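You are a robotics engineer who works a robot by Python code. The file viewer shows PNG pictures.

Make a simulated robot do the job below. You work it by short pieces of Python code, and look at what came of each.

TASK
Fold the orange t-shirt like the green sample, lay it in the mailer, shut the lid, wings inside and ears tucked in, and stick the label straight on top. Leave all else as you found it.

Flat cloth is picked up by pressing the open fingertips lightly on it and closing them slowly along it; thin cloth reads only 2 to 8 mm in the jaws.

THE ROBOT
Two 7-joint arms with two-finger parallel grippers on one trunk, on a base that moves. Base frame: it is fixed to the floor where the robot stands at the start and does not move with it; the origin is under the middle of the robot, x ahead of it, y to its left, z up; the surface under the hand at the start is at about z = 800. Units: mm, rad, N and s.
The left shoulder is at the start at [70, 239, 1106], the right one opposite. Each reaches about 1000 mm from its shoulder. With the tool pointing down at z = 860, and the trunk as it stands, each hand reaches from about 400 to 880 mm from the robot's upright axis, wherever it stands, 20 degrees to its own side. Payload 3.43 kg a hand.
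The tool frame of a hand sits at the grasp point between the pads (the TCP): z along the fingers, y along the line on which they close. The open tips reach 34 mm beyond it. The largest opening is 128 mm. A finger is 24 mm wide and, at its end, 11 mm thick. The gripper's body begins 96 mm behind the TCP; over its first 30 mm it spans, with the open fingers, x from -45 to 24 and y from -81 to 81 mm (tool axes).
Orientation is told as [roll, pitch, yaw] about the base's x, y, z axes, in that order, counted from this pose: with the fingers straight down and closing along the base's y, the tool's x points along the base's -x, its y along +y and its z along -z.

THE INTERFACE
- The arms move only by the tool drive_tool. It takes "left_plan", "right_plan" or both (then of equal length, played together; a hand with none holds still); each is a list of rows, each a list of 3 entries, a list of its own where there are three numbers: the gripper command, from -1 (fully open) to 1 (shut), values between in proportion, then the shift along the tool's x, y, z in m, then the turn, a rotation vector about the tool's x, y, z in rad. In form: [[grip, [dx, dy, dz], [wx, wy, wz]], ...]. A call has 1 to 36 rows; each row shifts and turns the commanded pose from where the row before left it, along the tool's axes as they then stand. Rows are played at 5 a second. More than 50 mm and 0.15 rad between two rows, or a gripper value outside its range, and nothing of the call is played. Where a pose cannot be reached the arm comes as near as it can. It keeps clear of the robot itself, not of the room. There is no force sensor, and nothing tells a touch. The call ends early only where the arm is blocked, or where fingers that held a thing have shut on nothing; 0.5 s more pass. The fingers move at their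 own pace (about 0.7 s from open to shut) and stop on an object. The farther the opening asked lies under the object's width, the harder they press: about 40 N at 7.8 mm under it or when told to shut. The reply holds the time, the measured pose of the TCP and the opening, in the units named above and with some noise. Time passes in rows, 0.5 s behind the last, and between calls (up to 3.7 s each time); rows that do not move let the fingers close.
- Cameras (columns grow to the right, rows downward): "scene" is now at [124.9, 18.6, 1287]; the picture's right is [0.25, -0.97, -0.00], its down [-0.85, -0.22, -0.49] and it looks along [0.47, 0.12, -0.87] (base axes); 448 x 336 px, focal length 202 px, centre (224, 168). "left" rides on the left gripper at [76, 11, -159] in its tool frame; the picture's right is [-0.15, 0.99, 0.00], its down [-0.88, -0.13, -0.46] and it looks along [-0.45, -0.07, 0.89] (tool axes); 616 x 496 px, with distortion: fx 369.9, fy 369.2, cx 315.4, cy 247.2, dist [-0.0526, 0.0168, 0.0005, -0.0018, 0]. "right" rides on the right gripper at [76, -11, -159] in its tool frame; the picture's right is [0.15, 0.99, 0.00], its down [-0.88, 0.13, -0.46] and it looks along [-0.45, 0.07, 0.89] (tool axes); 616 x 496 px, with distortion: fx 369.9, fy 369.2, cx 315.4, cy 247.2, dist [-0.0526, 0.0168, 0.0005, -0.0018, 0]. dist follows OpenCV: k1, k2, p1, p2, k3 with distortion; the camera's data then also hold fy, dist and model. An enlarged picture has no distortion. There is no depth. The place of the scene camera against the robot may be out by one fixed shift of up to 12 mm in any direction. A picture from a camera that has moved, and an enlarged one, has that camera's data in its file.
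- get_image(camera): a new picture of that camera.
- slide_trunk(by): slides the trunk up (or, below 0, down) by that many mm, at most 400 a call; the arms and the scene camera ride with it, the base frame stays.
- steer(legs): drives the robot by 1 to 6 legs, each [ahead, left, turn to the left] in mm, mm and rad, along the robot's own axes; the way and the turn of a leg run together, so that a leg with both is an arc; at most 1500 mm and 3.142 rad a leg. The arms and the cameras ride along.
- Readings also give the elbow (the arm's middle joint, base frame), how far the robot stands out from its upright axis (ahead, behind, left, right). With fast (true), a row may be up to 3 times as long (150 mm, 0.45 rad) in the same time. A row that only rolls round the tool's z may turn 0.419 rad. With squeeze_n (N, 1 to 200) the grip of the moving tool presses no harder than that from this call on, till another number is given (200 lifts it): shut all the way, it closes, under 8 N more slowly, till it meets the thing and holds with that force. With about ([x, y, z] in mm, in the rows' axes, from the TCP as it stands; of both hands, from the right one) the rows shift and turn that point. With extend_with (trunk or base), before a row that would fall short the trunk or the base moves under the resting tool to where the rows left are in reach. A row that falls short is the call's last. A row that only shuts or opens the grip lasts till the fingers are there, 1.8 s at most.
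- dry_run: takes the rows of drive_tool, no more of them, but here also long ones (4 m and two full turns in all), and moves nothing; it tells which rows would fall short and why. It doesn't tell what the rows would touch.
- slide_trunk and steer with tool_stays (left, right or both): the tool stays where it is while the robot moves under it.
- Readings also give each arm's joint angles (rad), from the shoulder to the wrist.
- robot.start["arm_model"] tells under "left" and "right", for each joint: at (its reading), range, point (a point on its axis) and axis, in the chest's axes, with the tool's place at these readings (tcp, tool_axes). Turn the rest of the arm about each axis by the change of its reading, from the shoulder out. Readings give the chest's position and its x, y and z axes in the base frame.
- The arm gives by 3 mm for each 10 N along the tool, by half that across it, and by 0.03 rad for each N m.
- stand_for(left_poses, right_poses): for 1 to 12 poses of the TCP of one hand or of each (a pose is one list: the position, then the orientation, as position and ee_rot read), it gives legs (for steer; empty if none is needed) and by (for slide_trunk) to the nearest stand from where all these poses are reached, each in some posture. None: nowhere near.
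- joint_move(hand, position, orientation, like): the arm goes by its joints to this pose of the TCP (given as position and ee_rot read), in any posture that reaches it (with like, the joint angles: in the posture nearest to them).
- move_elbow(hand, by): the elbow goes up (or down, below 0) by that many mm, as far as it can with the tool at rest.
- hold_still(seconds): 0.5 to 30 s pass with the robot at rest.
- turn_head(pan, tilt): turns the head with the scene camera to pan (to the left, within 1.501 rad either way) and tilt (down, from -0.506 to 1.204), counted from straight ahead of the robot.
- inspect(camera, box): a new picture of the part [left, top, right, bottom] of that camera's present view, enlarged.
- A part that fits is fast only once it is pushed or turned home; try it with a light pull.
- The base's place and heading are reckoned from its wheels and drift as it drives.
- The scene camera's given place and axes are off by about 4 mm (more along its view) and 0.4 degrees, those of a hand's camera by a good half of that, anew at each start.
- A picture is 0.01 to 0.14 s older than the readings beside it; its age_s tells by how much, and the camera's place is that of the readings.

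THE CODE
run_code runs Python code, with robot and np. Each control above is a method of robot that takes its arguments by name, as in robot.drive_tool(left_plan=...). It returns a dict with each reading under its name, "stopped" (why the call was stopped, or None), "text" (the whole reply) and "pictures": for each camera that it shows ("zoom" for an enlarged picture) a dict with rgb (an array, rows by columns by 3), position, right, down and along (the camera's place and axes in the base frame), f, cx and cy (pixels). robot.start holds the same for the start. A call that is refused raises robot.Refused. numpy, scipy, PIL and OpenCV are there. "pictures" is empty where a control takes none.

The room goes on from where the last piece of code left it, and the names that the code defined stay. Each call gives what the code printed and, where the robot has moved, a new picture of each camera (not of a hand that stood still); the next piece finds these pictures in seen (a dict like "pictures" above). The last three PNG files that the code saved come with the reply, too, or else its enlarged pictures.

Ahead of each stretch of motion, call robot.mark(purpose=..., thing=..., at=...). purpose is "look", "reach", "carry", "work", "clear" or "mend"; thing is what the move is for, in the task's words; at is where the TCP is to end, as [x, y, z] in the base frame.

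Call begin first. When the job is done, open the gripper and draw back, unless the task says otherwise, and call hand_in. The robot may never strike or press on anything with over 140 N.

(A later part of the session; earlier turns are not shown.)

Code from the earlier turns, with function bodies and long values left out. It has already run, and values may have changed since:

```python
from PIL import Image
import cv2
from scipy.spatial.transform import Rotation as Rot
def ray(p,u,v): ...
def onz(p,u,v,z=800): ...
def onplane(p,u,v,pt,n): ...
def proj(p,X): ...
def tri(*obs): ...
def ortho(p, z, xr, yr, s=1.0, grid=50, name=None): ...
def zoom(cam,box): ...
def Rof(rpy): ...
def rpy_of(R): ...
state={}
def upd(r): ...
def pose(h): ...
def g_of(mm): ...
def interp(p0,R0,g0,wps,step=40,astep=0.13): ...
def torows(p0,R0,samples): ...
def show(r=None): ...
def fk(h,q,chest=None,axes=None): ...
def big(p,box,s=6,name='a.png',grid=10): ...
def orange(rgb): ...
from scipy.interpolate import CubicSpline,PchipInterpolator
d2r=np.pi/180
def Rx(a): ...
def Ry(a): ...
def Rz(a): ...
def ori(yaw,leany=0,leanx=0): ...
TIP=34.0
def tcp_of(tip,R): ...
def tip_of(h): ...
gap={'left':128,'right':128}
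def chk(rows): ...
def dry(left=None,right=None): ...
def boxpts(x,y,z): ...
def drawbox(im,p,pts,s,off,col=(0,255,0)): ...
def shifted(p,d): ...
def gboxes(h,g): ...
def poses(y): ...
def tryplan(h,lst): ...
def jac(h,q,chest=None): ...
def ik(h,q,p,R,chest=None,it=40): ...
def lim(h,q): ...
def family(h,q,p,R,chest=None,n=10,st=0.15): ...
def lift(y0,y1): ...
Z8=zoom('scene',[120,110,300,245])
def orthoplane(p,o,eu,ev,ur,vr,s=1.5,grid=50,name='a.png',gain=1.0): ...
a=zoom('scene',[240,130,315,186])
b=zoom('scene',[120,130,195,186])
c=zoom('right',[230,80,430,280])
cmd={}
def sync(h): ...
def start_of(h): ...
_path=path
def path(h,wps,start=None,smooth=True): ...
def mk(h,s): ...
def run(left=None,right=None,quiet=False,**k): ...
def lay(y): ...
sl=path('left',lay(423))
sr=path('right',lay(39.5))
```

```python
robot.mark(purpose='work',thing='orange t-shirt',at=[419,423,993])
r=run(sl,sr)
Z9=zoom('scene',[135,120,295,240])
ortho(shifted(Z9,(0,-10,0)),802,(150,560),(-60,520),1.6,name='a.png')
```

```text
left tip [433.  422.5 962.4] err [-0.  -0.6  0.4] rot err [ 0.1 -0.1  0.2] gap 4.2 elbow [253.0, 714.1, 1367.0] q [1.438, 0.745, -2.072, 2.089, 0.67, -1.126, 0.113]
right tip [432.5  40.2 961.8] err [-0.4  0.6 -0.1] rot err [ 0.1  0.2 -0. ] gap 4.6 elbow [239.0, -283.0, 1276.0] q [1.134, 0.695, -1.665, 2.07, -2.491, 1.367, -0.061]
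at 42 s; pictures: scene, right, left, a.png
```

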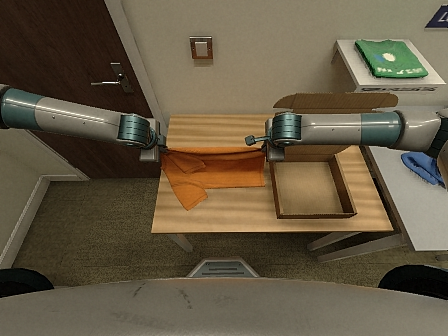

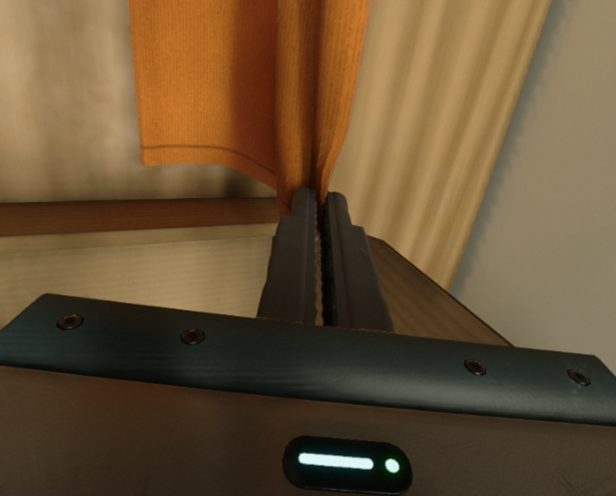

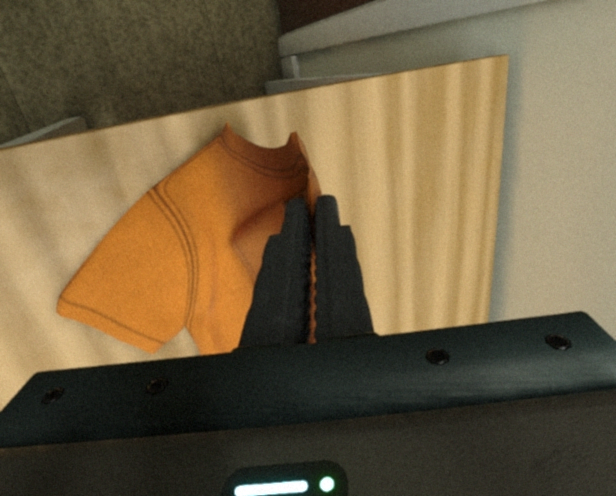

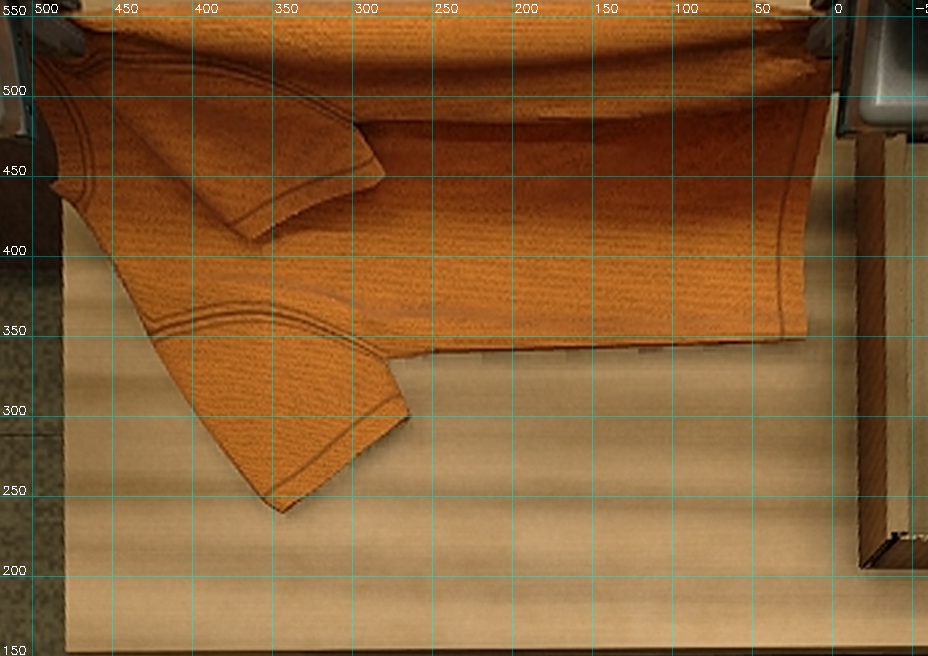

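```python
R5=seen['right'];L5=seen['left'];S9=seen['scene']
print('hem corner',onz(R5,143,164,802),'edge',onz(R5,129,0,802))
print('armpit',onz(L5,187,330,802),'sleeve tip',onz(L5,57,312,802),'shoulder seam',onz(L5,150,189,802))
Z9s=shifted(Z9,(0,-10,0))
uv=proj(Z9s,[411,360,802]);print(tri((Z9s,*uv),(L5,229,241)))
uv=proj(Z9s,[445,488,802]);print('collar2',tri((Z9s,*uv),(L5,226,123)))
uv=proj(Z9s,[240,343,802]);print('sleeve2 tip',tri((Z9s,*uv),(L5,57,312)))
a=zoom('left',[150,100,350,300]);Image.fromarray(a['rgb']).save('a.png')
Image.fromarray(np.clip(cv2.resize(Z9['rgb'],None,fx=2,fy=2,interpolation=cv2.INTER_CUBIC)*1.3,0,255).astype(np.uint8)).save('b.png')
```

```text
hem corner [348.90022814  19.2808997  802.        ] edge [345.36988221 137.21128393 802.        ]
armpit [337.29602778 272.03278034 802.        ] sleeve tip [242.07479146 337.4951693  802.        ] shoulder seam [349.99058884 421.29989202 802.        ]
(array([402.4, 357.8, 815.7]), [1.3, 1.3])
collar2 (array([416. , 467.9, 855. ]), [1.6, 1.6])
sleeve2 tip (array([241.2, 340.7, 804.4]), [2.7, 2.7])
at 42 s; pictures: a.png, b.png
```

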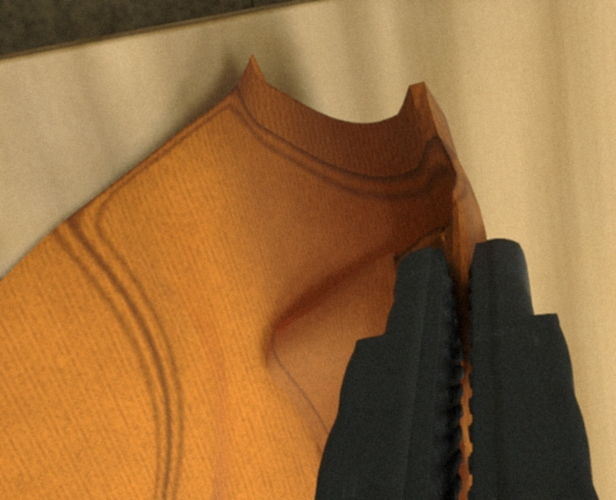

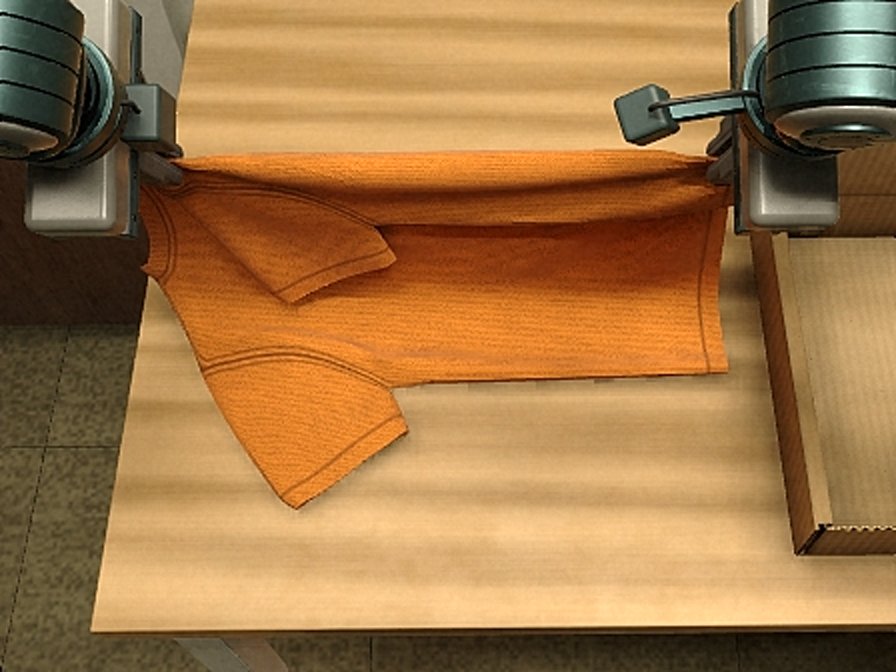

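```python
def back(y,dx,dy=0,pe=-18):
    yaw=-90+2.6
    return [((428+dx*.1,y,950),ori(-90,0,-25),0,3),((372+dx*.6,y,946),ori(-89,0,-22),0,4),((318+dx,y+dy,880),ori(yaw,0,-20),0,5),((288+dx,y+dy,833),ori(yaw,0,pe),0,4),((271+dx,y+dy,814),ori(yaw,0,pe),0,4)]
sl=path('left',back(423,-17.5,-0.5));sr=path('right',back(39.5,0))
dry(sl,sr)
```

```text
{'left_plan': (20, (np.float64(20.2), np.float64(0.014))), 'right_plan': (20, (np.float64(19.4), np.float64(0.014)))} every row is in reach
at 42 s; pictures: scene
```

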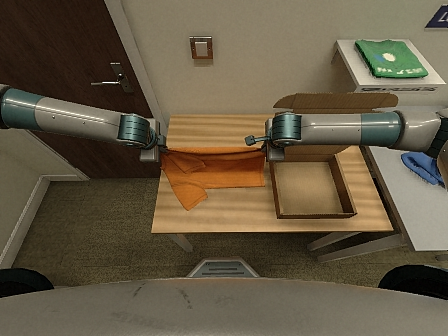

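```python
robot.mark(purpose='work',thing='orange t-shirt',at=[243,422,846])
r=run(sl,sr)
Z10=zoom('scene',[135,120,295,240])
ortho(shifted(Z10,(0,-10,0)),808,(150,560),(-60,520),1.6,name='a.png')
```

```text
left tip [254.2 422.  814.3] err [ 0.5 -0.5  0.3] rot err [ 0.  -0.3  0. ] gap 4.2 elbow [208.0, 710.0, 1244.0] q [1.056, 0.728, -2.175, 2.147, 0.293, -1.206, 0.394]
right tip [269.7  40.9 814.3] err [-1.1  1.3  0.4] rot err [ 0.3  0.3 -0.1] gap 4.6 elbow [179.0, -280.0, 1184.0] q [0.838, 0.684, -1.833, 2.096, -2.782, 1.332, 0.086]
at 46 s; pictures: scene, right, left, a.png
```

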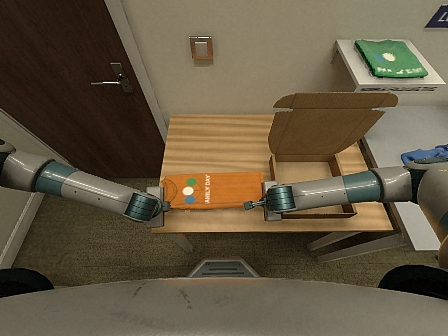

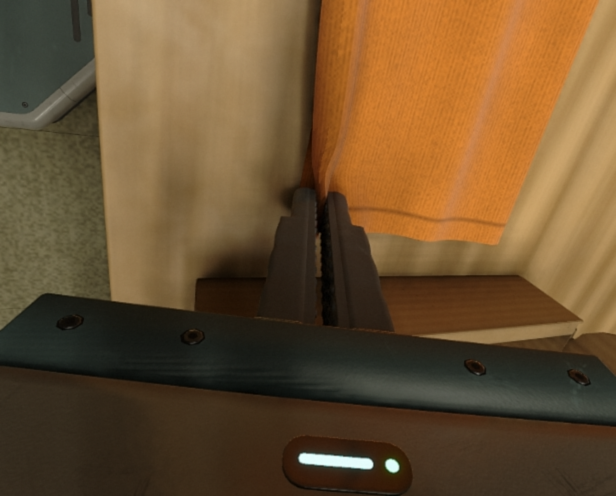

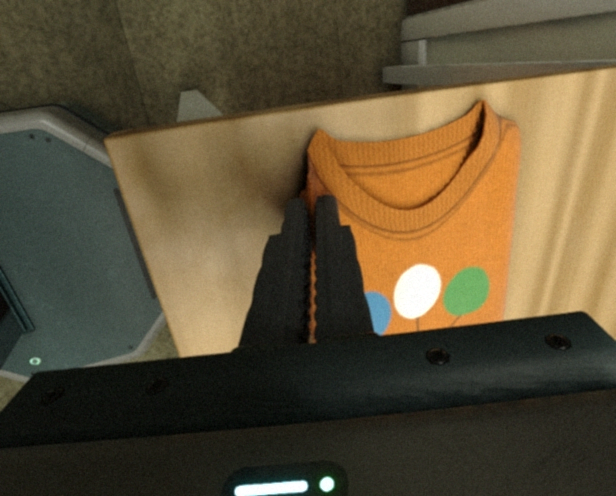

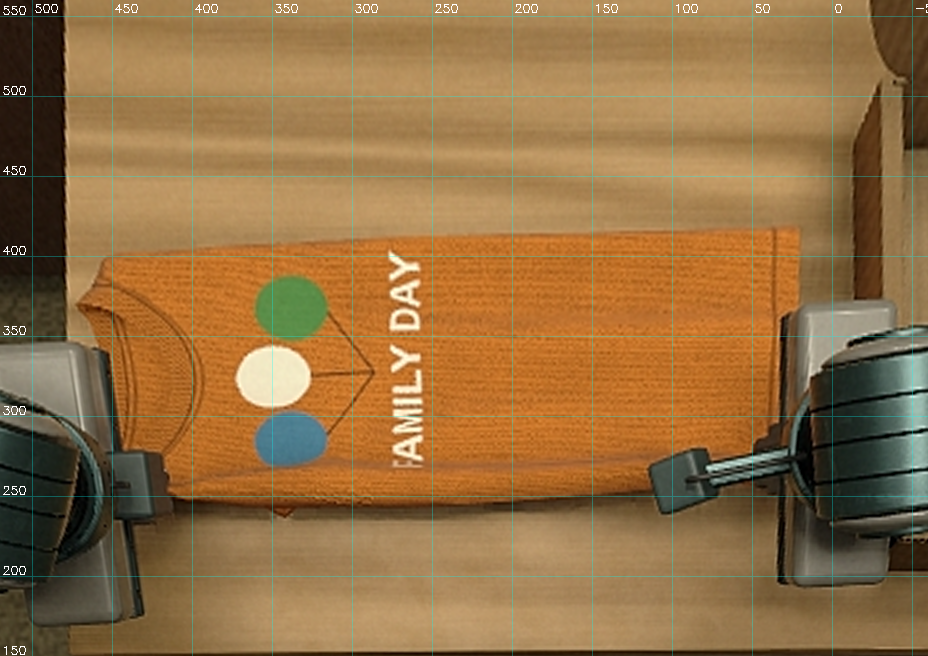

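```python
def rel(y,dx):
    Rr=ori(-87.4,0,-15)
    return [((260+dx,y,811),Rr,0,3),((260+dx,y,811),Rr,14,1),((258+dx,y,813),Rr,30,2),((242+dx,y,832),Rr,34,3),((238+dx,y,890),ori(-80,0,-6),50,4)]
sl=path('left',rel(422.5,-17.5));sr=path('right',rel(39.5,0))
dry(sl,sr)
robot.mark(purpose='work',thing='orange t-shirt',at=[234,422,844])
r=run(sl[:4],sr[:4])
robot.mark(purpose='clear',thing='orange t-shirt',at=[217,422,924])
r=run(sl[4:],sr[4:])
Z11=zoom('scene',[135,120,295,240])
ortho(shifted(Z11,(0,-10,0)),808,(150,560),(-60,520),1.6,name='a.png')
```

```text
{'left_plan': (13, (np.float64(18.4), np.float64(0.051))), 'right_plan': (13, (np.float64(18.4), np.float64(0.051)))} every row is in reach
left tip [243.1 422.3 811.5] err [ 0.4 -0.2  0.5] rot err [-0.  -0.3  0. ] gap 14.3 elbow [210.0, 710.0, 1246.0] q [1.063, 0.728, -2.176, 2.147, 0.353, -1.185, 0.372]
right tip [258.8  40.6 811.4] err [-1.1  0.9  0.5] rot err [ 0.4  0.2 -0.1] gap 13.7 elbow [179.0, -280.0, 1185.0] q [0.84, 0.684, -1.829, 2.096, -2.726, 1.325, 0.07]
left tip [220.7 421.8 889.7] err [ 0.2 -0.8 -0.3] rot err [ 0.2 -0.1  0.2] gap 50.0 elbow [221.0, 728.0, 1298.0] q [1.218, 0.784, -2.122, 2.318, 0.682, -1.243, 0.4]
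right tip [237.   39.9 890.9] err [-0.9  0.3  0.9] rot err [ 0.2  0.  -0.3] gap 49.8 elbow [210.0, -291.0, 1235.0] q [1.007, 0.716, -1.806, 2.262, -2.403, 1.419, -0.066]
at 59 s; pictures: scene, right, left, a.png
```

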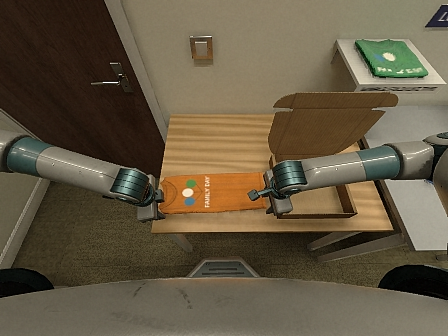

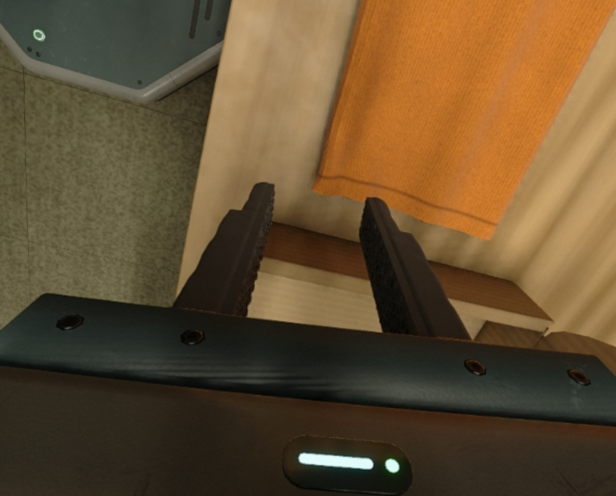

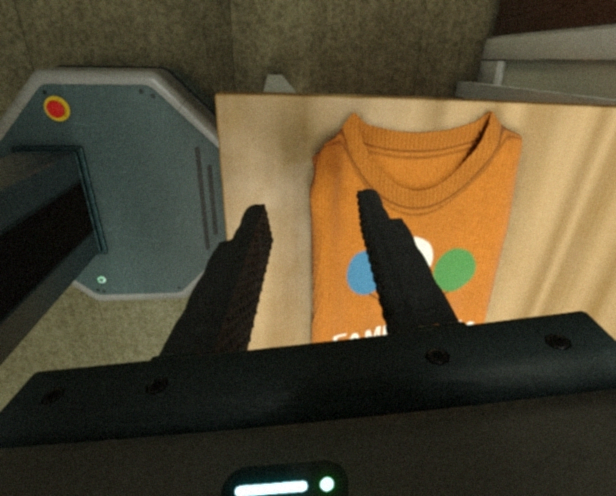

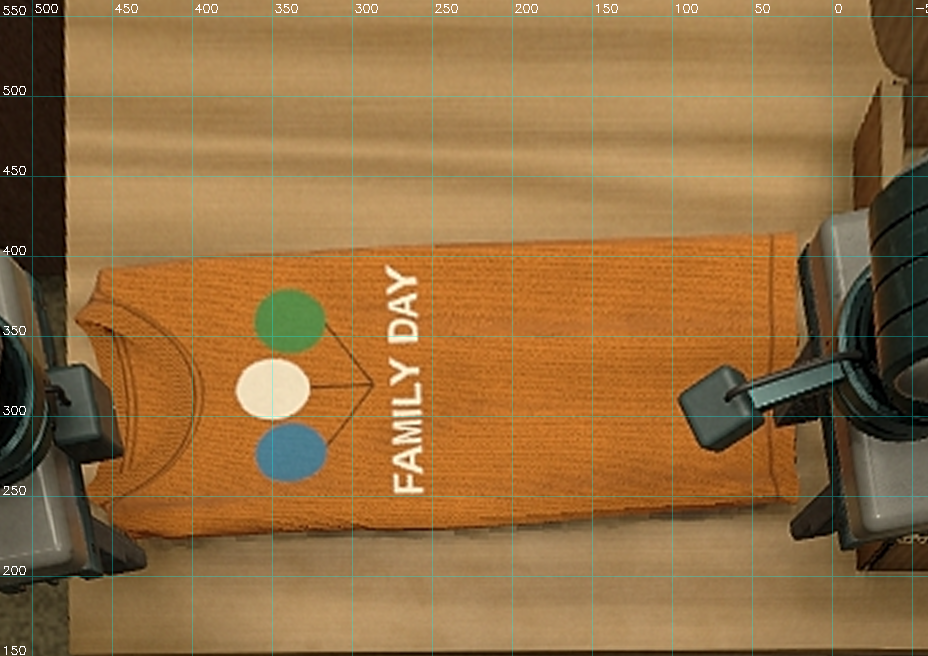

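```python
R6=seen['right'];L6=seen['left']
print('hem',onz(R6,314,191,805).round(0),onz(R6,490,239,805).round(0),'edges',onz(R6,365,0,805).round(0),onz(R6,615,30,805).round(0))
print('collar',[onz(L6,*p,808).round(0) for p in[(355,113),(490,112),(425,130),(314,155),(522,138),(313,340),(487,322)]])
ortho(L6,808,(190,440),(200,500),2.5,grid=25,name='a.png')
th=2.7;c=np.array([319.,236,0]);u=Rz(th)@np.array([1.,0,0]);HS=63
RLp=Rz(th)@ori(0,0,-8)
for nm,RRp in(('A',Rz(th)@ori(0,0,8)),('B',Rz(th)@ori(-180,0,0))):
    RLq=RLp if nm=='A' else Rz(th)@ori(0,0,0)
    sl=path('left',[((235,330,900),ori(-38,0,-7),60,6),(c-u*HS+[0,0,850],RLq,64,7),(c-u*HS+[0,0,815],RLq,64,3)])
    sr=path('right',[((335,140,900),ori(-38,0,2) if nm=='A' else ori(-125),60,6),(c+u*HS+[0,0,850],RRp,64,7),(c+u*HS+[0,0,815],RRp,64,3)])
    print(nm);dry(sl,sr)
```

```text
hem [250.  24. 805.] [418.  26. 805.] edges [241. 158. 805.] [421. 203. 805.]
collar [array([258., 466., 808.]), array([362., 469., 808.]), array([312., 455., 808.]), array([229., 435., 808.]), array([394., 451., 808.]), array([233., 257., 808.]), array([411., 268., 808.])]
A
{'left_plan': (16, (np.float64(20.0), np.float64(0.122))), 'right_plan': (16, (np.float64(27.6), np.float64(0.124)))} every row is in reach
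B
{'left_plan': (16, (np.float64(20.1), np.float64(0.122))), 'right_plan': (16, (np.float64(27.7), np.float64(0.132)))} every row is in reach
at 59 s; pictures: scene, a.png
```

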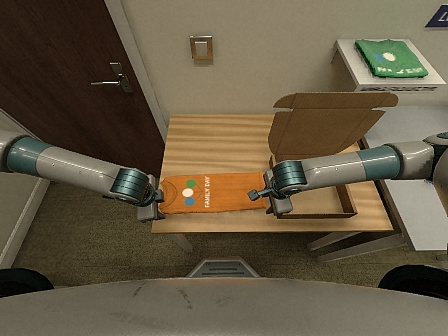

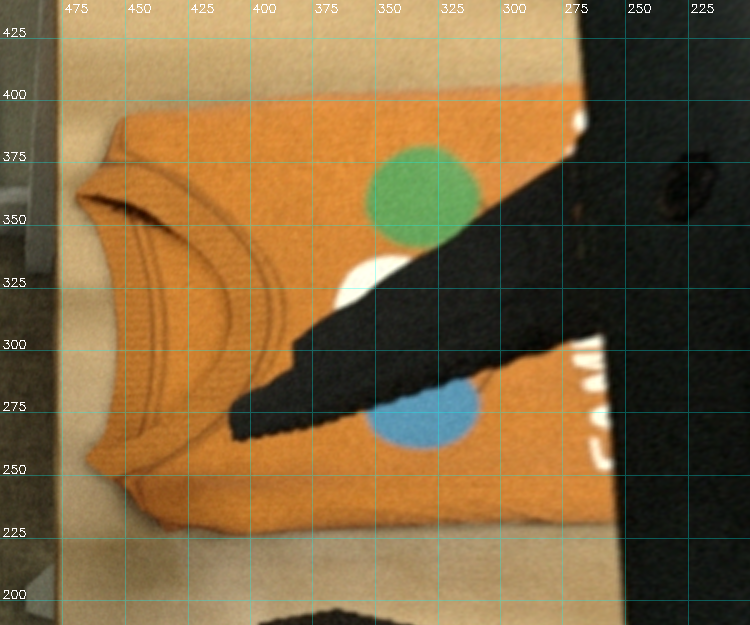

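```python
c=np.array([322.,239,0])
def pair(cx,cy,z,ang,pit,RL0,RR0,hs=HS):
    "ang: heading of the left->right line; pit: top of both hands leans to +x"
    M=Ry(pit)@Rz(ang);cc=np.array([cx,cy,z],float);uu=M@np.array([1.,0,0])
    return (cc-uu*hs,M@RL0),(cc+uu*hs,M@RR0)
for nm,RL0,RR0 in(('A',ori(0,0,-8),ori(0,0,8)),('B',ori(0),ori(-180))):
    L=[];Rr=[]
    if nm=='B': Rr.append((tcp_of((335,140,900),ori(-125)),ori(-125),1))
    else: Rr.append((tcp_of((335,140,900),ori(-38)),ori(-38),1))
    L.append((tcp_of((235,330,900),ori(-38)),ori(-38),1))
    for a in[(322,239,804,th,0),(322,239,1000,th,0),(335,225,1080,-45,0),(345,205,1080,-90,0),(440,205,1015,-90,-32),(340,205,900,-90,-20),(255,205,820,-90,-8)]:
        l,r_=pair(*a,RL0,RR0);L.append((tcp_of(*l),l[1],1));Rr.append((tcp_of(*r_),r_[1],1))
    print(nm);dry(L,Rr)
```

```text
A
{'left_plan': (8, (np.float64(196.0), np.float64(0.833))), 'right_plan': (8, (np.float64(196.0), np.float64(0.833)))} every row is in reach
B
{'left_plan': (8, (np.float64(196.0), np.float64(0.833))), 'right_plan': (8, (np.float64(196.0), np.float64(0.913)))} every row is in reach
at 59 s; pictures: scene
```

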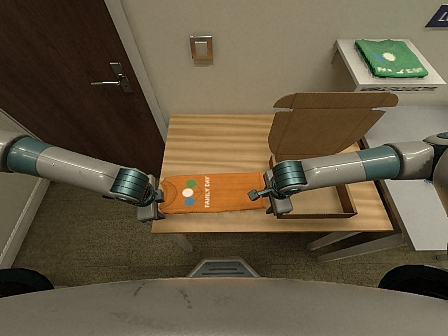

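```python
RL0,RR0=ori(0,0,-8),ori(0,0,8)
l,r_=pair(322,239,0,th,0,RL0,RR0)
Z=lambda z:np.array([0,0,z])
sl=path('left',[((235,330,900),ori(-38,0,-7),60,6),(l[0]+Z(850),l[1],66,7),(l[0]+Z(815),l[1],66,3),(l[0]+Z(802),l[1],66,3)])
sr=path('right',[((335,140,900),ori(-38,0,2),60,6),(r_[0]+Z(850),r_[1],66,7),(r_[0]+Z(815),r_[1],66,3),(r_[0]+Z(802),r_[1],66,3)])
robot.mark(purpose='reach',thing='orange t-shirt',at=[254,236,836])
r=run(sl,sr)
```

```text
left tip [260.5 235.8 805.7] err [ 1.3 -0.3  3.6] rot err [ 0.1 -0.3  0.1] gap 65.9 elbow [216.0, 565.0, 1137.0] q [0.799, 0.36, -1.702, 1.89, 0.606, -1.475, 1.696]
right tip [384.2 243.6 805.1] err [-0.7  1.6  3.1] rot err [-0.   0.2 -0.1] gap 65.7 elbow [306.0, -32.0, 1231.0] q [1.121, 0.068, -1.878, 1.201, -1.763, 1.169, -1.963]
at 63 s; pictures: scene, right, left
```

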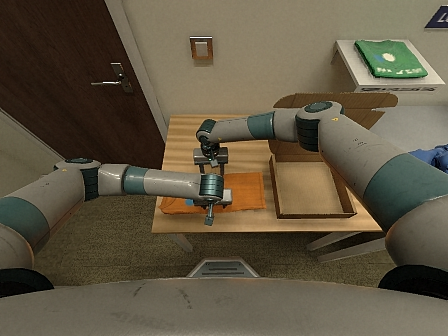

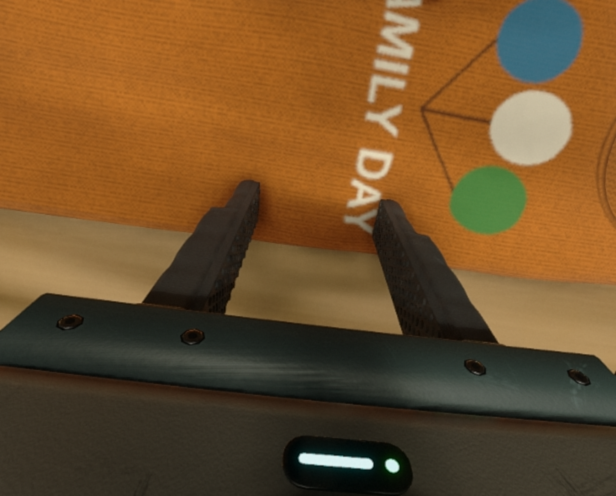

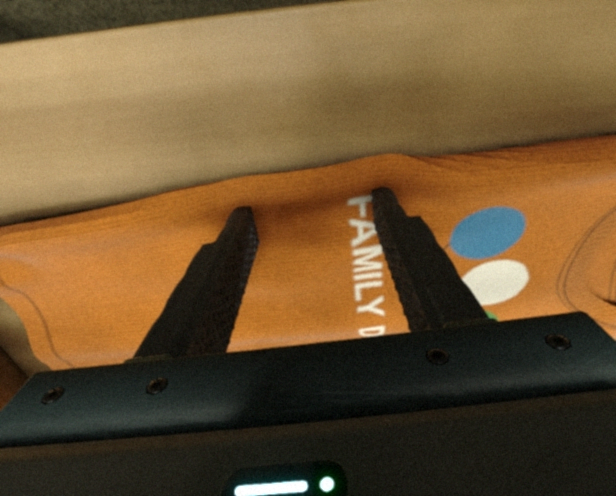

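```python
robot.mark(purpose='work',thing='orange t-shirt',at=[254,236,838])
gs=[60,54,48,42,36,30,24,18,12,6,0,0]
sl=[(cmd['left'][0],cmd['left'][1],g_of(g)) for g in gs];sr=[(cmd['right'][0],cmd['right'][1],g_of(g)) for g in gs]
r=run(sl,sr)
Z12=zoom('scene',[150,140,280,237])
```

```text
left tip [261.2 235.4 806. ] err [ 1.9 -0.6  3.9] rot err [-0.1 -0.5  0.2] gap 8.4 elbow [216.0, 566.0, 1136.0] q [0.798, 0.361, -1.698, 1.894, 0.6, -1.473, 1.696]
right tip [384.2 244.2 805.6] err [-0.8  2.   3.6] rot err [ 0.4 -0.1  0.2] gap 8.4 elbow [306.0, -34.0, 1231.0] q [1.122, 0.073, -1.878, 1.213, -1.768, 1.161, -1.962]
at 73 s; pictures: scene, right, left, 097_zoom.png
```

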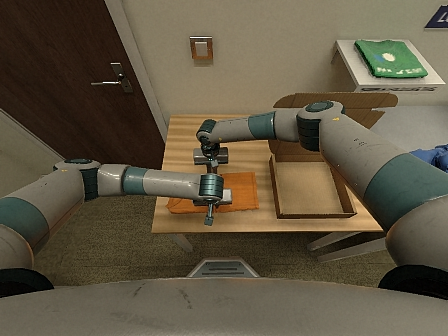

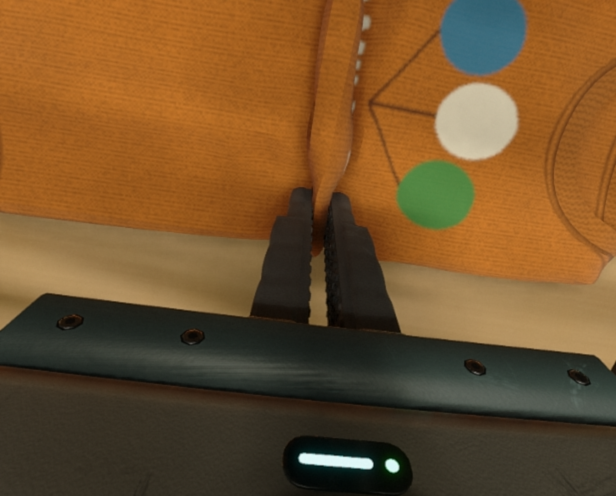

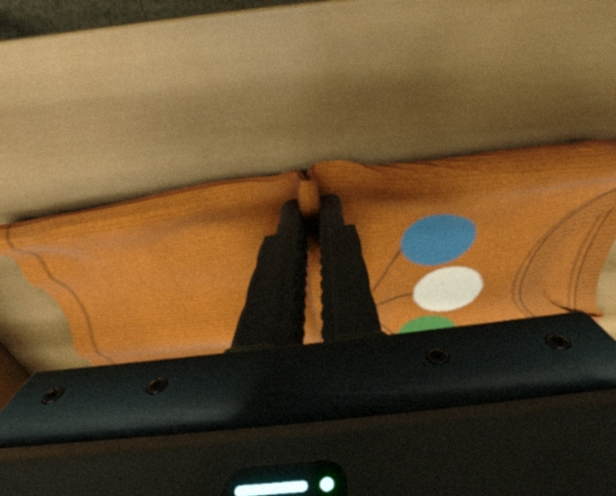

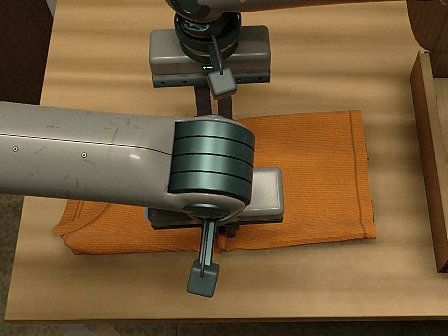

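```python
def pairpath(keys,RL0,RR0,hs=HS):
    "keys: (cx,cy,z,ang,pit,gap,nrows); first is the start"
    K=np.array([k[:6] for k in keys],float);T=np.cumsum([0]+[k[6] for k in keys[1:]])
    V=PchipInterpolator(T,K)(np.arange(1,T[-1]+1));L=[];Rr=[]
    for v in V:
        l,r_=pair(*v[:5],RL0,RR0,hs);L.append((tcp_of(*l),l[1],g_of(v[5])));Rr.append((tcp_of(*r_),r_[1],g_of(v[5])))
    return L,Rr
sl,sr=pairpath([(322,239,802,th,0,0,0),(322,239,820,th,0,0,2),(324,239,940,th,0,0,6),(328,236,1040,th-8,0,0,5),(335,222,1080,-45,0,0,7),(340,205,1085,-90,0,0,9)],RL0,RR0)
dry(sl,sr)
robot.mark(purpose='work',thing='orange t-shirt',at=[340,273,1119])
r=run(sl,sr)
Z13=zoom('scene',[160,90,300,195])
```

```text
{'left_plan': (29, (np.float64(23.5), np.float64(0.118))), 'right_plan': (29, (np.float64(23.6), np.float64(0.118)))} every row is in reach
left tip [ 340.7  266.9 1084.8] err [ 0.6 -1.1 -0.2] rot err [ 0.1 -0.2  0. ] gap 7.6 elbow [300.0, 641.0, 1358.0] q [1.389, 0.548, -1.56, 2.115, 1.388, -1.44, -0.005]
right tip [ 340.4  142.4 1085.8] err [0.4 0.1 0.7] rot err [0.4 0.  0.2] gap 7.1 elbow [302.0, -232.0, 1388.0] q [1.478, 0.555, -1.669, 2.115, -1.719, 1.34, -0.003]
at 79 s; pictures: scene, right, left, 101_zoom.png
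```

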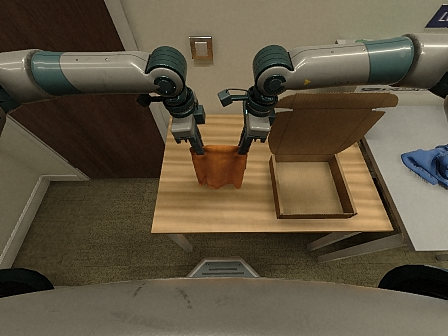

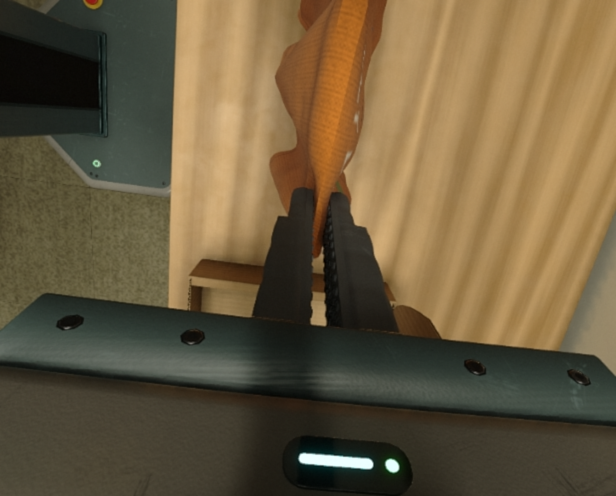

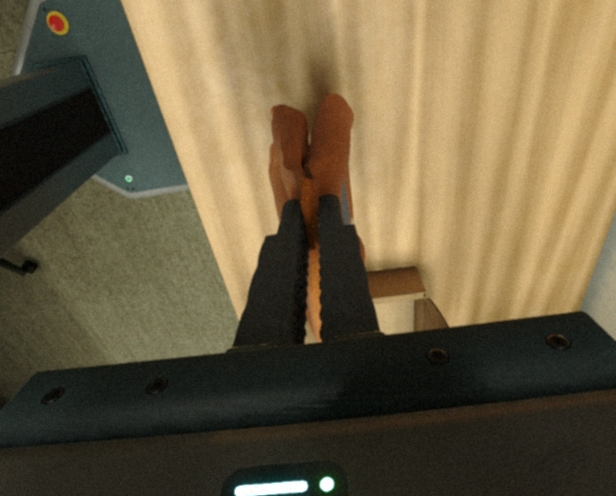

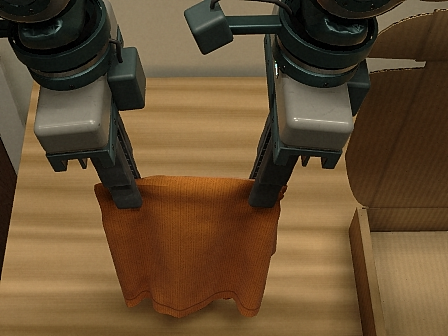

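```python
orthoplane(shifted(Z13,(0,-10,10)),(330,0,0),(0,1,0),(0,0,1),(340,60),(1160,820),2,name='a.png',gain=1.4)
robot.mark(purpose='carry',thing='orange t-shirt',at=[340,-86,1119])
def steer(legs,**k):
    b0=np.array(state['robot x, y, heading']);r=upd(robot.steer(legs=legs,**k));show(r)
    sync('left');sync('right');return r
r=steer([[-2,-359,0]])
print(tip_of('left'),tip_of('right'))
Z14=zoom('scene',[150,80,300,232])
```

```text
left [336.3, -99.8, 1118.5] [0.003, -0.138, -1.58] 7.6 elbow [300.0, 269.0, 1358.0] [1.389, 0.548, -1.56, 2.115, 1.386, -1.44, -0.003]
right [334.9, -233.6, 1119.5] [-0.002, 0.143, -1.583] 7.1 elbow [294.0, -602.0, 1388.0] [1.478, 0.552, -1.669, 2.114, -1.716, 1.344, 0.002]
t 82.5 chest [-145.3, -160.4, 1426.3] [-149.7, -158.4, -0.009]
[ 336.35894963 -104.47784139 1084.82338608] [ 334.89113577 -228.75409424 1085.84710831]
at 82 s; pictures: scene, right, left, a.png
```

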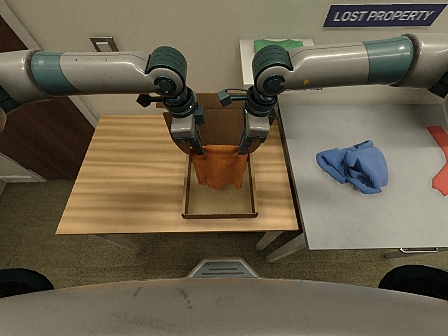

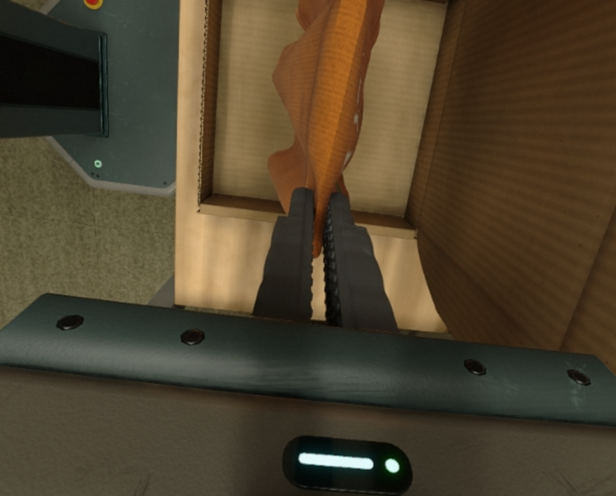

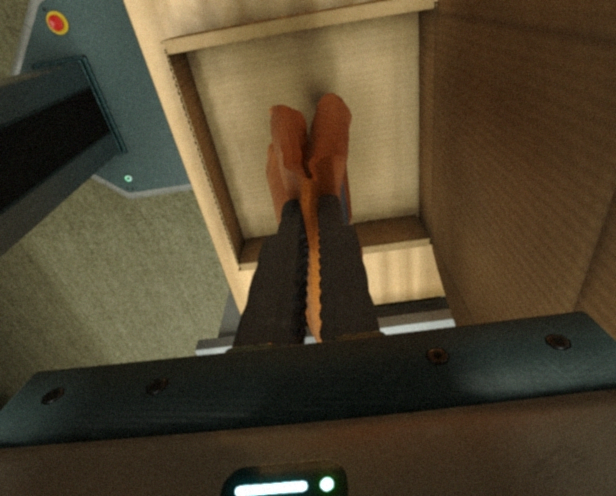

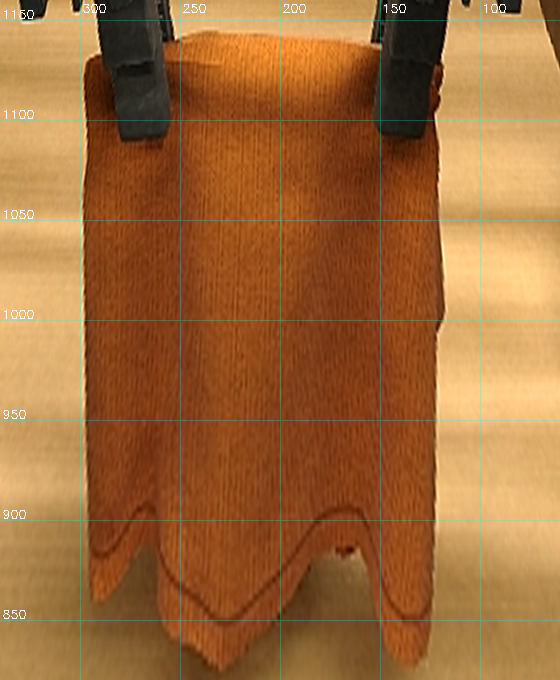

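```python
R7=seen['right'];L7=seen['left'];S10=seen['scene']
zs={}
zs['r1']=zoom('right',[180,170,260,234]);zs['r2']=zoom('right',[375,195,455,259]);zs['l1']=zoom('left',[215,225,295,289]);zs['l2']=zoom('left',[375,195,455,259]);zs['l3']=zoom('left',[145,15,225,79]);zs['l4']=zoom('left',[380,0,460,64])
def mosaic(ims,name,cols=2,gain=1.0):
    ims=[np.clip(i['rgb']*gain,0,255).astype(np.uint8) if isinstance(i,dict) else i for i in ims]
    H=max(i.shape[0] for i in ims);W=max(i.shape[1] for i in ims);rows=(len(ims)+cols-1)//cols
    M=np.zeros((rows*H,cols*W,3),np.uint8)
    for k,i in enumerate(ims): M[k//cols*H:k//cols*H+i.shape[0],k%cols*W:k%cols*W+i.shape[1]]=i
    Image.fromarray(M).save(name);return H,W
print(mosaic([zs[k] for k in('r1','r2','l1','l2')],'a.png',gain=1.4))
mosaic([zs[k] for k in('l3','l4')],'b.png',gain=1.4)
ortho(L7,803,(150,560),(-350,40),2,name='c.png',grid=25)
```

```text
(500, 616)
at 83 s; pictures: a.png, b.png, c.png
```

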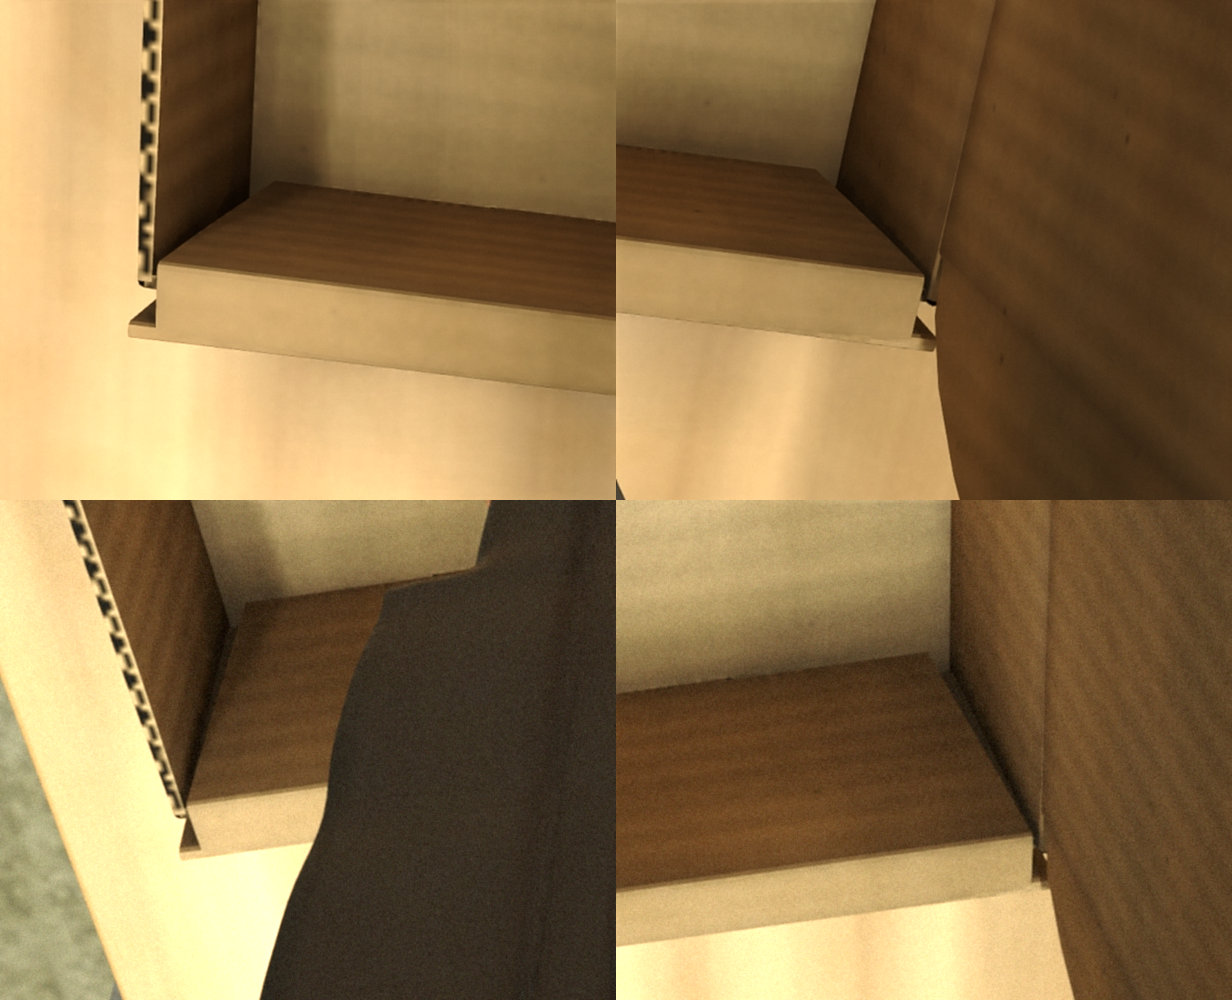

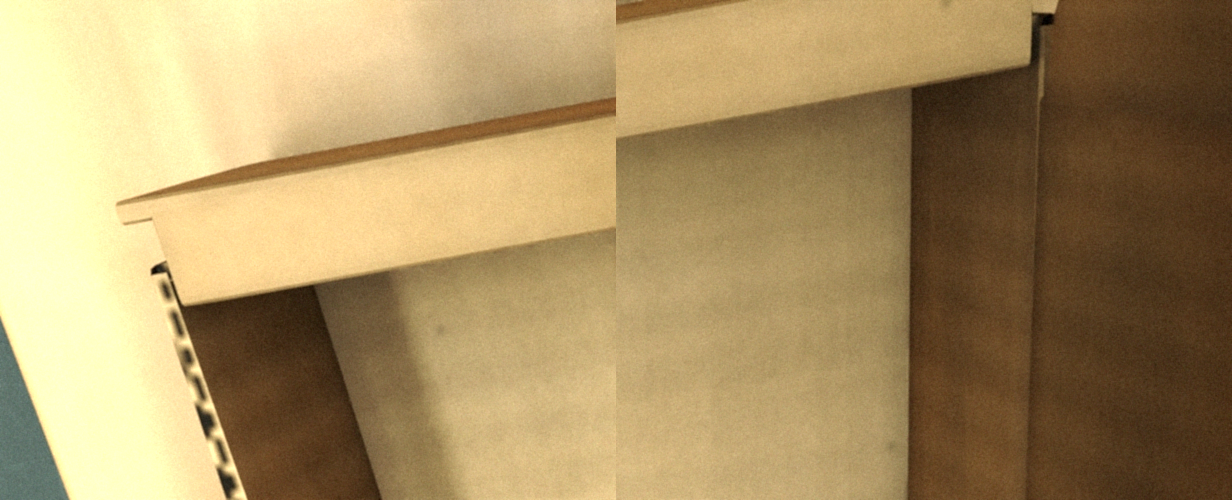

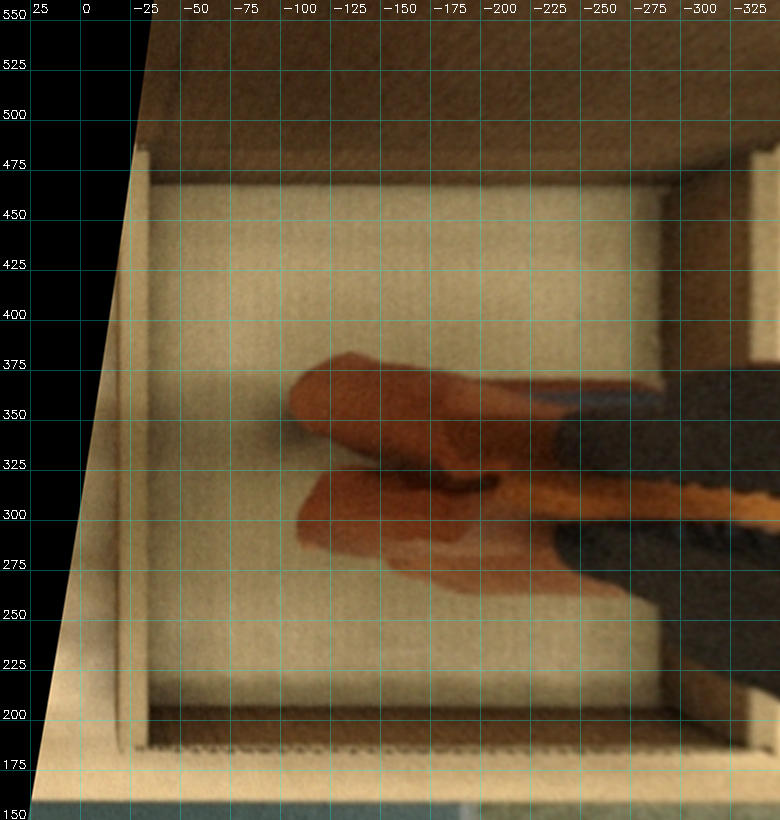

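```python
T=lambda *o:print(tri(*o))
print('right wall top inner front');T((zs['r1'],159,263),(zs['l1'],188,303))
print('right outer wall top front outer');T((zs['r1'],129,337),(zs['l1'],181,358))
print('right wall floor inner front');T((zs['r1'],272,182),(zs['l1'],246,103))
print('right wall top inner back');T((zs['r2'],308,275),(zs['l2'],414,333))
print('right wall floor inner back');T((zs['r2'],200,168),(zs['l2'],312,154))
print('front wall top right end outer');T((zs['r1'],139,286),(zs['l1'],176,317))
for z in(856,858,860):
    print(z,'left outer front',onz(zs['l3'],117,205,z).round(1),onz(zs['l3'],122,224,z).round(1),'inner front',onz(zs['l3'],183,305,z).round(1),'front wall end',onz(zs['l3'],152,273,z).round(1),'inner back',onz(zs['l4'],414,66,z).round(1))
    print('  right(R cam) outer',onz(zs['r1'],129,337,z).round(1),onz(zs['r1'],129,325,z).round(1),'inner',onz(zs['r1'],159,263,z).round(1),'fw end',onz(zs['r1'],139,286,z).round(1),onz(zs['r1'],153,287,z).round(1),'back inner',onz(zs['r2'],308,275,z).round(1),'back outer',onz(zs['r2'],318,350,z).round(1))
print(onz(zs['r1'],272,182,803),onz(zs['r2'],200,168,803),onz(zs['l1'],246,103,803),onz(zs['l2'],312,154,803))
```

```text
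right wall top inner front
(array([ 212.2, -286.1,  871.5]), [1.0, 1.0])
right outer wall top front outer
(array([ 207.7, -298.3,  870.8]), [1.2, 1.2])
right wall floor inner front
(array([ 214.8, -284.9,  810.9]), [0.9, 0.9])
right wall top inner back
(array([ 463.4, -284.7,  875.2]), [1.0, 1.0])
right wall floor inner back
(array([ 460.5, -282.9,  816.8]), [0.8, 0.8])
front wall top right end outer
(array([ 208.5, -290.8,  868.8]), [1.1, 1.1])
856 left outer front [202.1 -17.7 856. ] [201.8 -19.8 856. ] inner front [206.1 -30.1 856. ] front wall end [203.5 -25.8 856. ] inner back [469.2 -31.1 856. ]
  right(R cam) outer [ 204.9 -302.6  856. ] [ 204.9 -300.7  856. ] inner [ 209.2 -290.2  856. ] fw end [ 206.2 -294.2  856. ] [ 208.4 -294.1  856. ] back inner [ 471.  -289.7  856. ] back outer [ 475.5 -302.   856. ]
858 left outer front [202.8 -17.6 858. ] [202.6 -19.7 858. ] inner front [206.8 -29.9 858. ] front wall end [204.2 -25.7 858. ] inner back [468.6 -30.9 858. ]
  right(R cam) outer [ 205.5 -302.   858. ] [ 205.4 -300.1  858. ] inner [ 209.7 -289.7  858. ] fw end [ 206.8 -293.7  858. ] [ 208.9 -293.6  858. ] back inner [ 470.3 -289.2  858. ] back outer [ 474.8 -301.4  858. ]
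860 left outer front [203.5 -17.5 860. ] [203.3 -19.7 860. ] inner front [207.5 -29.8 860. ] front wall end [204.9 -25.6 860. ] inner back [468.1 -30.8 860. ]
  right(R cam) outer [ 206.  -301.5  860. ] [ 206.  -299.6  860. ] inner [ 210.2 -289.2  860. ] fw end [ 207.3 -293.2  860. ] [ 209.4 -293.1  860. ] back inner [ 469.7 -288.7  860. ] back outer [ 474.1 -300.9  860. ]
[ 213.91038574 -286.75718373  803.        ] [ 465.33958161 -285.96716128  803.        ] [ 211.59280249 -289.77557846  803.        ] [ 463.13457158 -291.21246109  803.        ]
at 83 s; pictures: none, as the robot has not moved
```

```python
cy=-162
c0=(tip_of('left')+tip_of('right'))/2
sl,sr=pairpath([(c0[0],c0[1],c0[2],-90.7,0,0,0),(385,cy,1060,-90,-13,0,4),(422,cy,1018,-90,-22,0,5),(412,cy,1000,-90,-22,0,3),(365,cy,975,-90,-22,0,3),(316,cy,925,-90,-20,0,4),(276,cy,865,-90,-17,0,4),(256,cy,826,-90,-15,0,5)],RL0,RR0)
dry(sl,sr)
robot.mark(purpose='carry',thing='orange t-shirt',at=[247,-95,859])
r=run(sl,sr)
Z15=zoom('scene',[160,135,280,225])
ortho(shifted(Z15,(0,-10,10)),815,(170,520),(-330,10),2.2,name='a.png',grid=25)
```

```text
{'left_plan': (28, (np.float64(20.1), np.float64(0.063))), 'right_plan': (28, (np.float64(20.1), np.float64(0.068)))} every row is in reach
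left tip [256.6 -99.7 826.3] err [ 0.4 -0.6  0.3] rot err [-0.1 -0.4  0.1] gap 7.3 elbow [219.0, 262.0, 1176.0] q [0.894, 0.524, -1.869, 2.079, 0.428, -1.288, 0.234]
right tip [ 256.2 -225.3  826.4] err [ 0.  -0.3  0.4] rot err [-0.  -0.3  0.1] gap 7.1 elbow [231.0, -579.0, 1195.0] q [0.974, 0.49, -1.965, 2.07, -2.697, 1.246, 0.291]
at 89 s; pictures: scene, right, left, a.png
```

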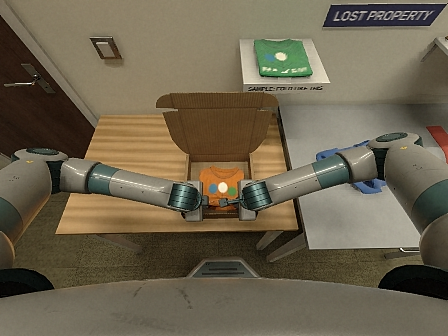

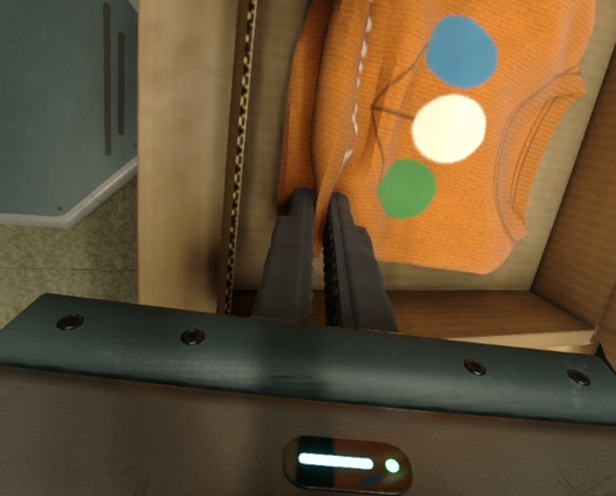

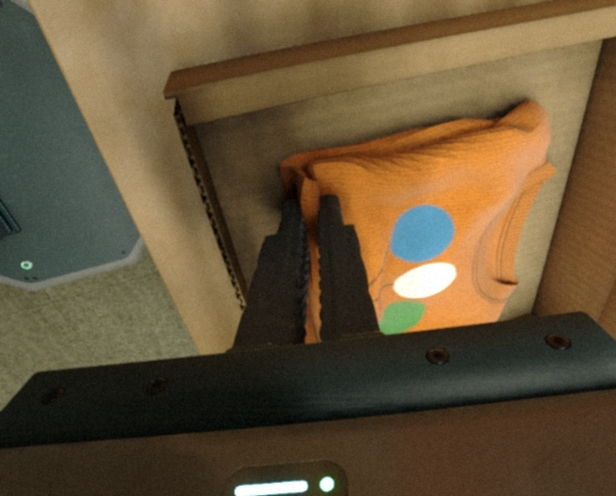

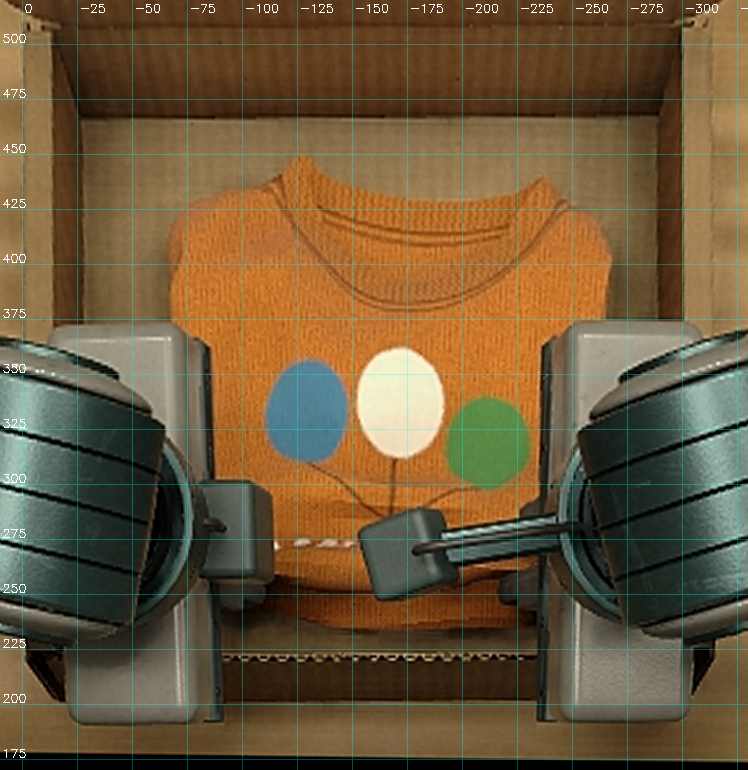

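```python
R8=seen['right'];L8=seen['left']
a=zoom('right',[220,0,616,320]);b=zoom('left',[230,60,590,350])
Image.fromarray(cv2.resize(a['rgb'],None,fx=1.6,fy=1.6,interpolation=cv2.INTER_CUBIC)).save('a.png')
Image.fromarray(cv2.resize(b['rgb'],None,fx=1.6,fy=1.6,interpolation=cv2.INTER_CUBIC)).save('b.png')
Image.fromarray(cv2.resize(Z15['rgb'],None,fx=2.2,fy=2.2,interpolation=cv2.INTER_CUBIC)).save('c.png')
for nm,(ru,rv),(lu,lv) in[('blue',(461,51),(422,233)),('white',(449,128),(425,280)),('collar L',(585,88),(555,170)),('collar R',(527,234),(517,283))]:
    print(nm,tri((R8,ru,rv),(L8,lu,lv)))
print('left shoulder',onz(L8,535,99,815),onz(L8,535,99,825),'bulge',onz(L8,281,163,808),onz(R8,279,190,808),onz(R8,290,60,808),'right shoulder',onz(R8,490,274,815),onz(R8,385,261,812),'left side',onz(L8,420,128,812))
```

```text
blue (array([ 319.9, -129.6,  834.3]), [0.1, 0.1])
white (array([ 323. , -168.8,  835. ]), [0.1, 0.1])
collar L (array([ 439.9, -125.8,  813.4]), [0.1, 0.1])
collar R (array([ 431.2, -232.8,  811.8]), [1.2, 1.2])
left shoulder [408.36862715 -69.63183332 815.        ] [398.396757   -65.80272621 825.        ] bulge [246.36352482 -74.09857575 808.        ] [ 237.50798226 -217.9618528   808.        ] [ 235.09376217 -147.77860532  808.        ] right shoulder [ 405.97754373 -265.85086406  815.        ] [ 315.03734758 -259.07793821  812.        ] left side [330.33895217 -71.93174015 812.        ]
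at 89 s; pictures: a.png, b.png, c.png
```

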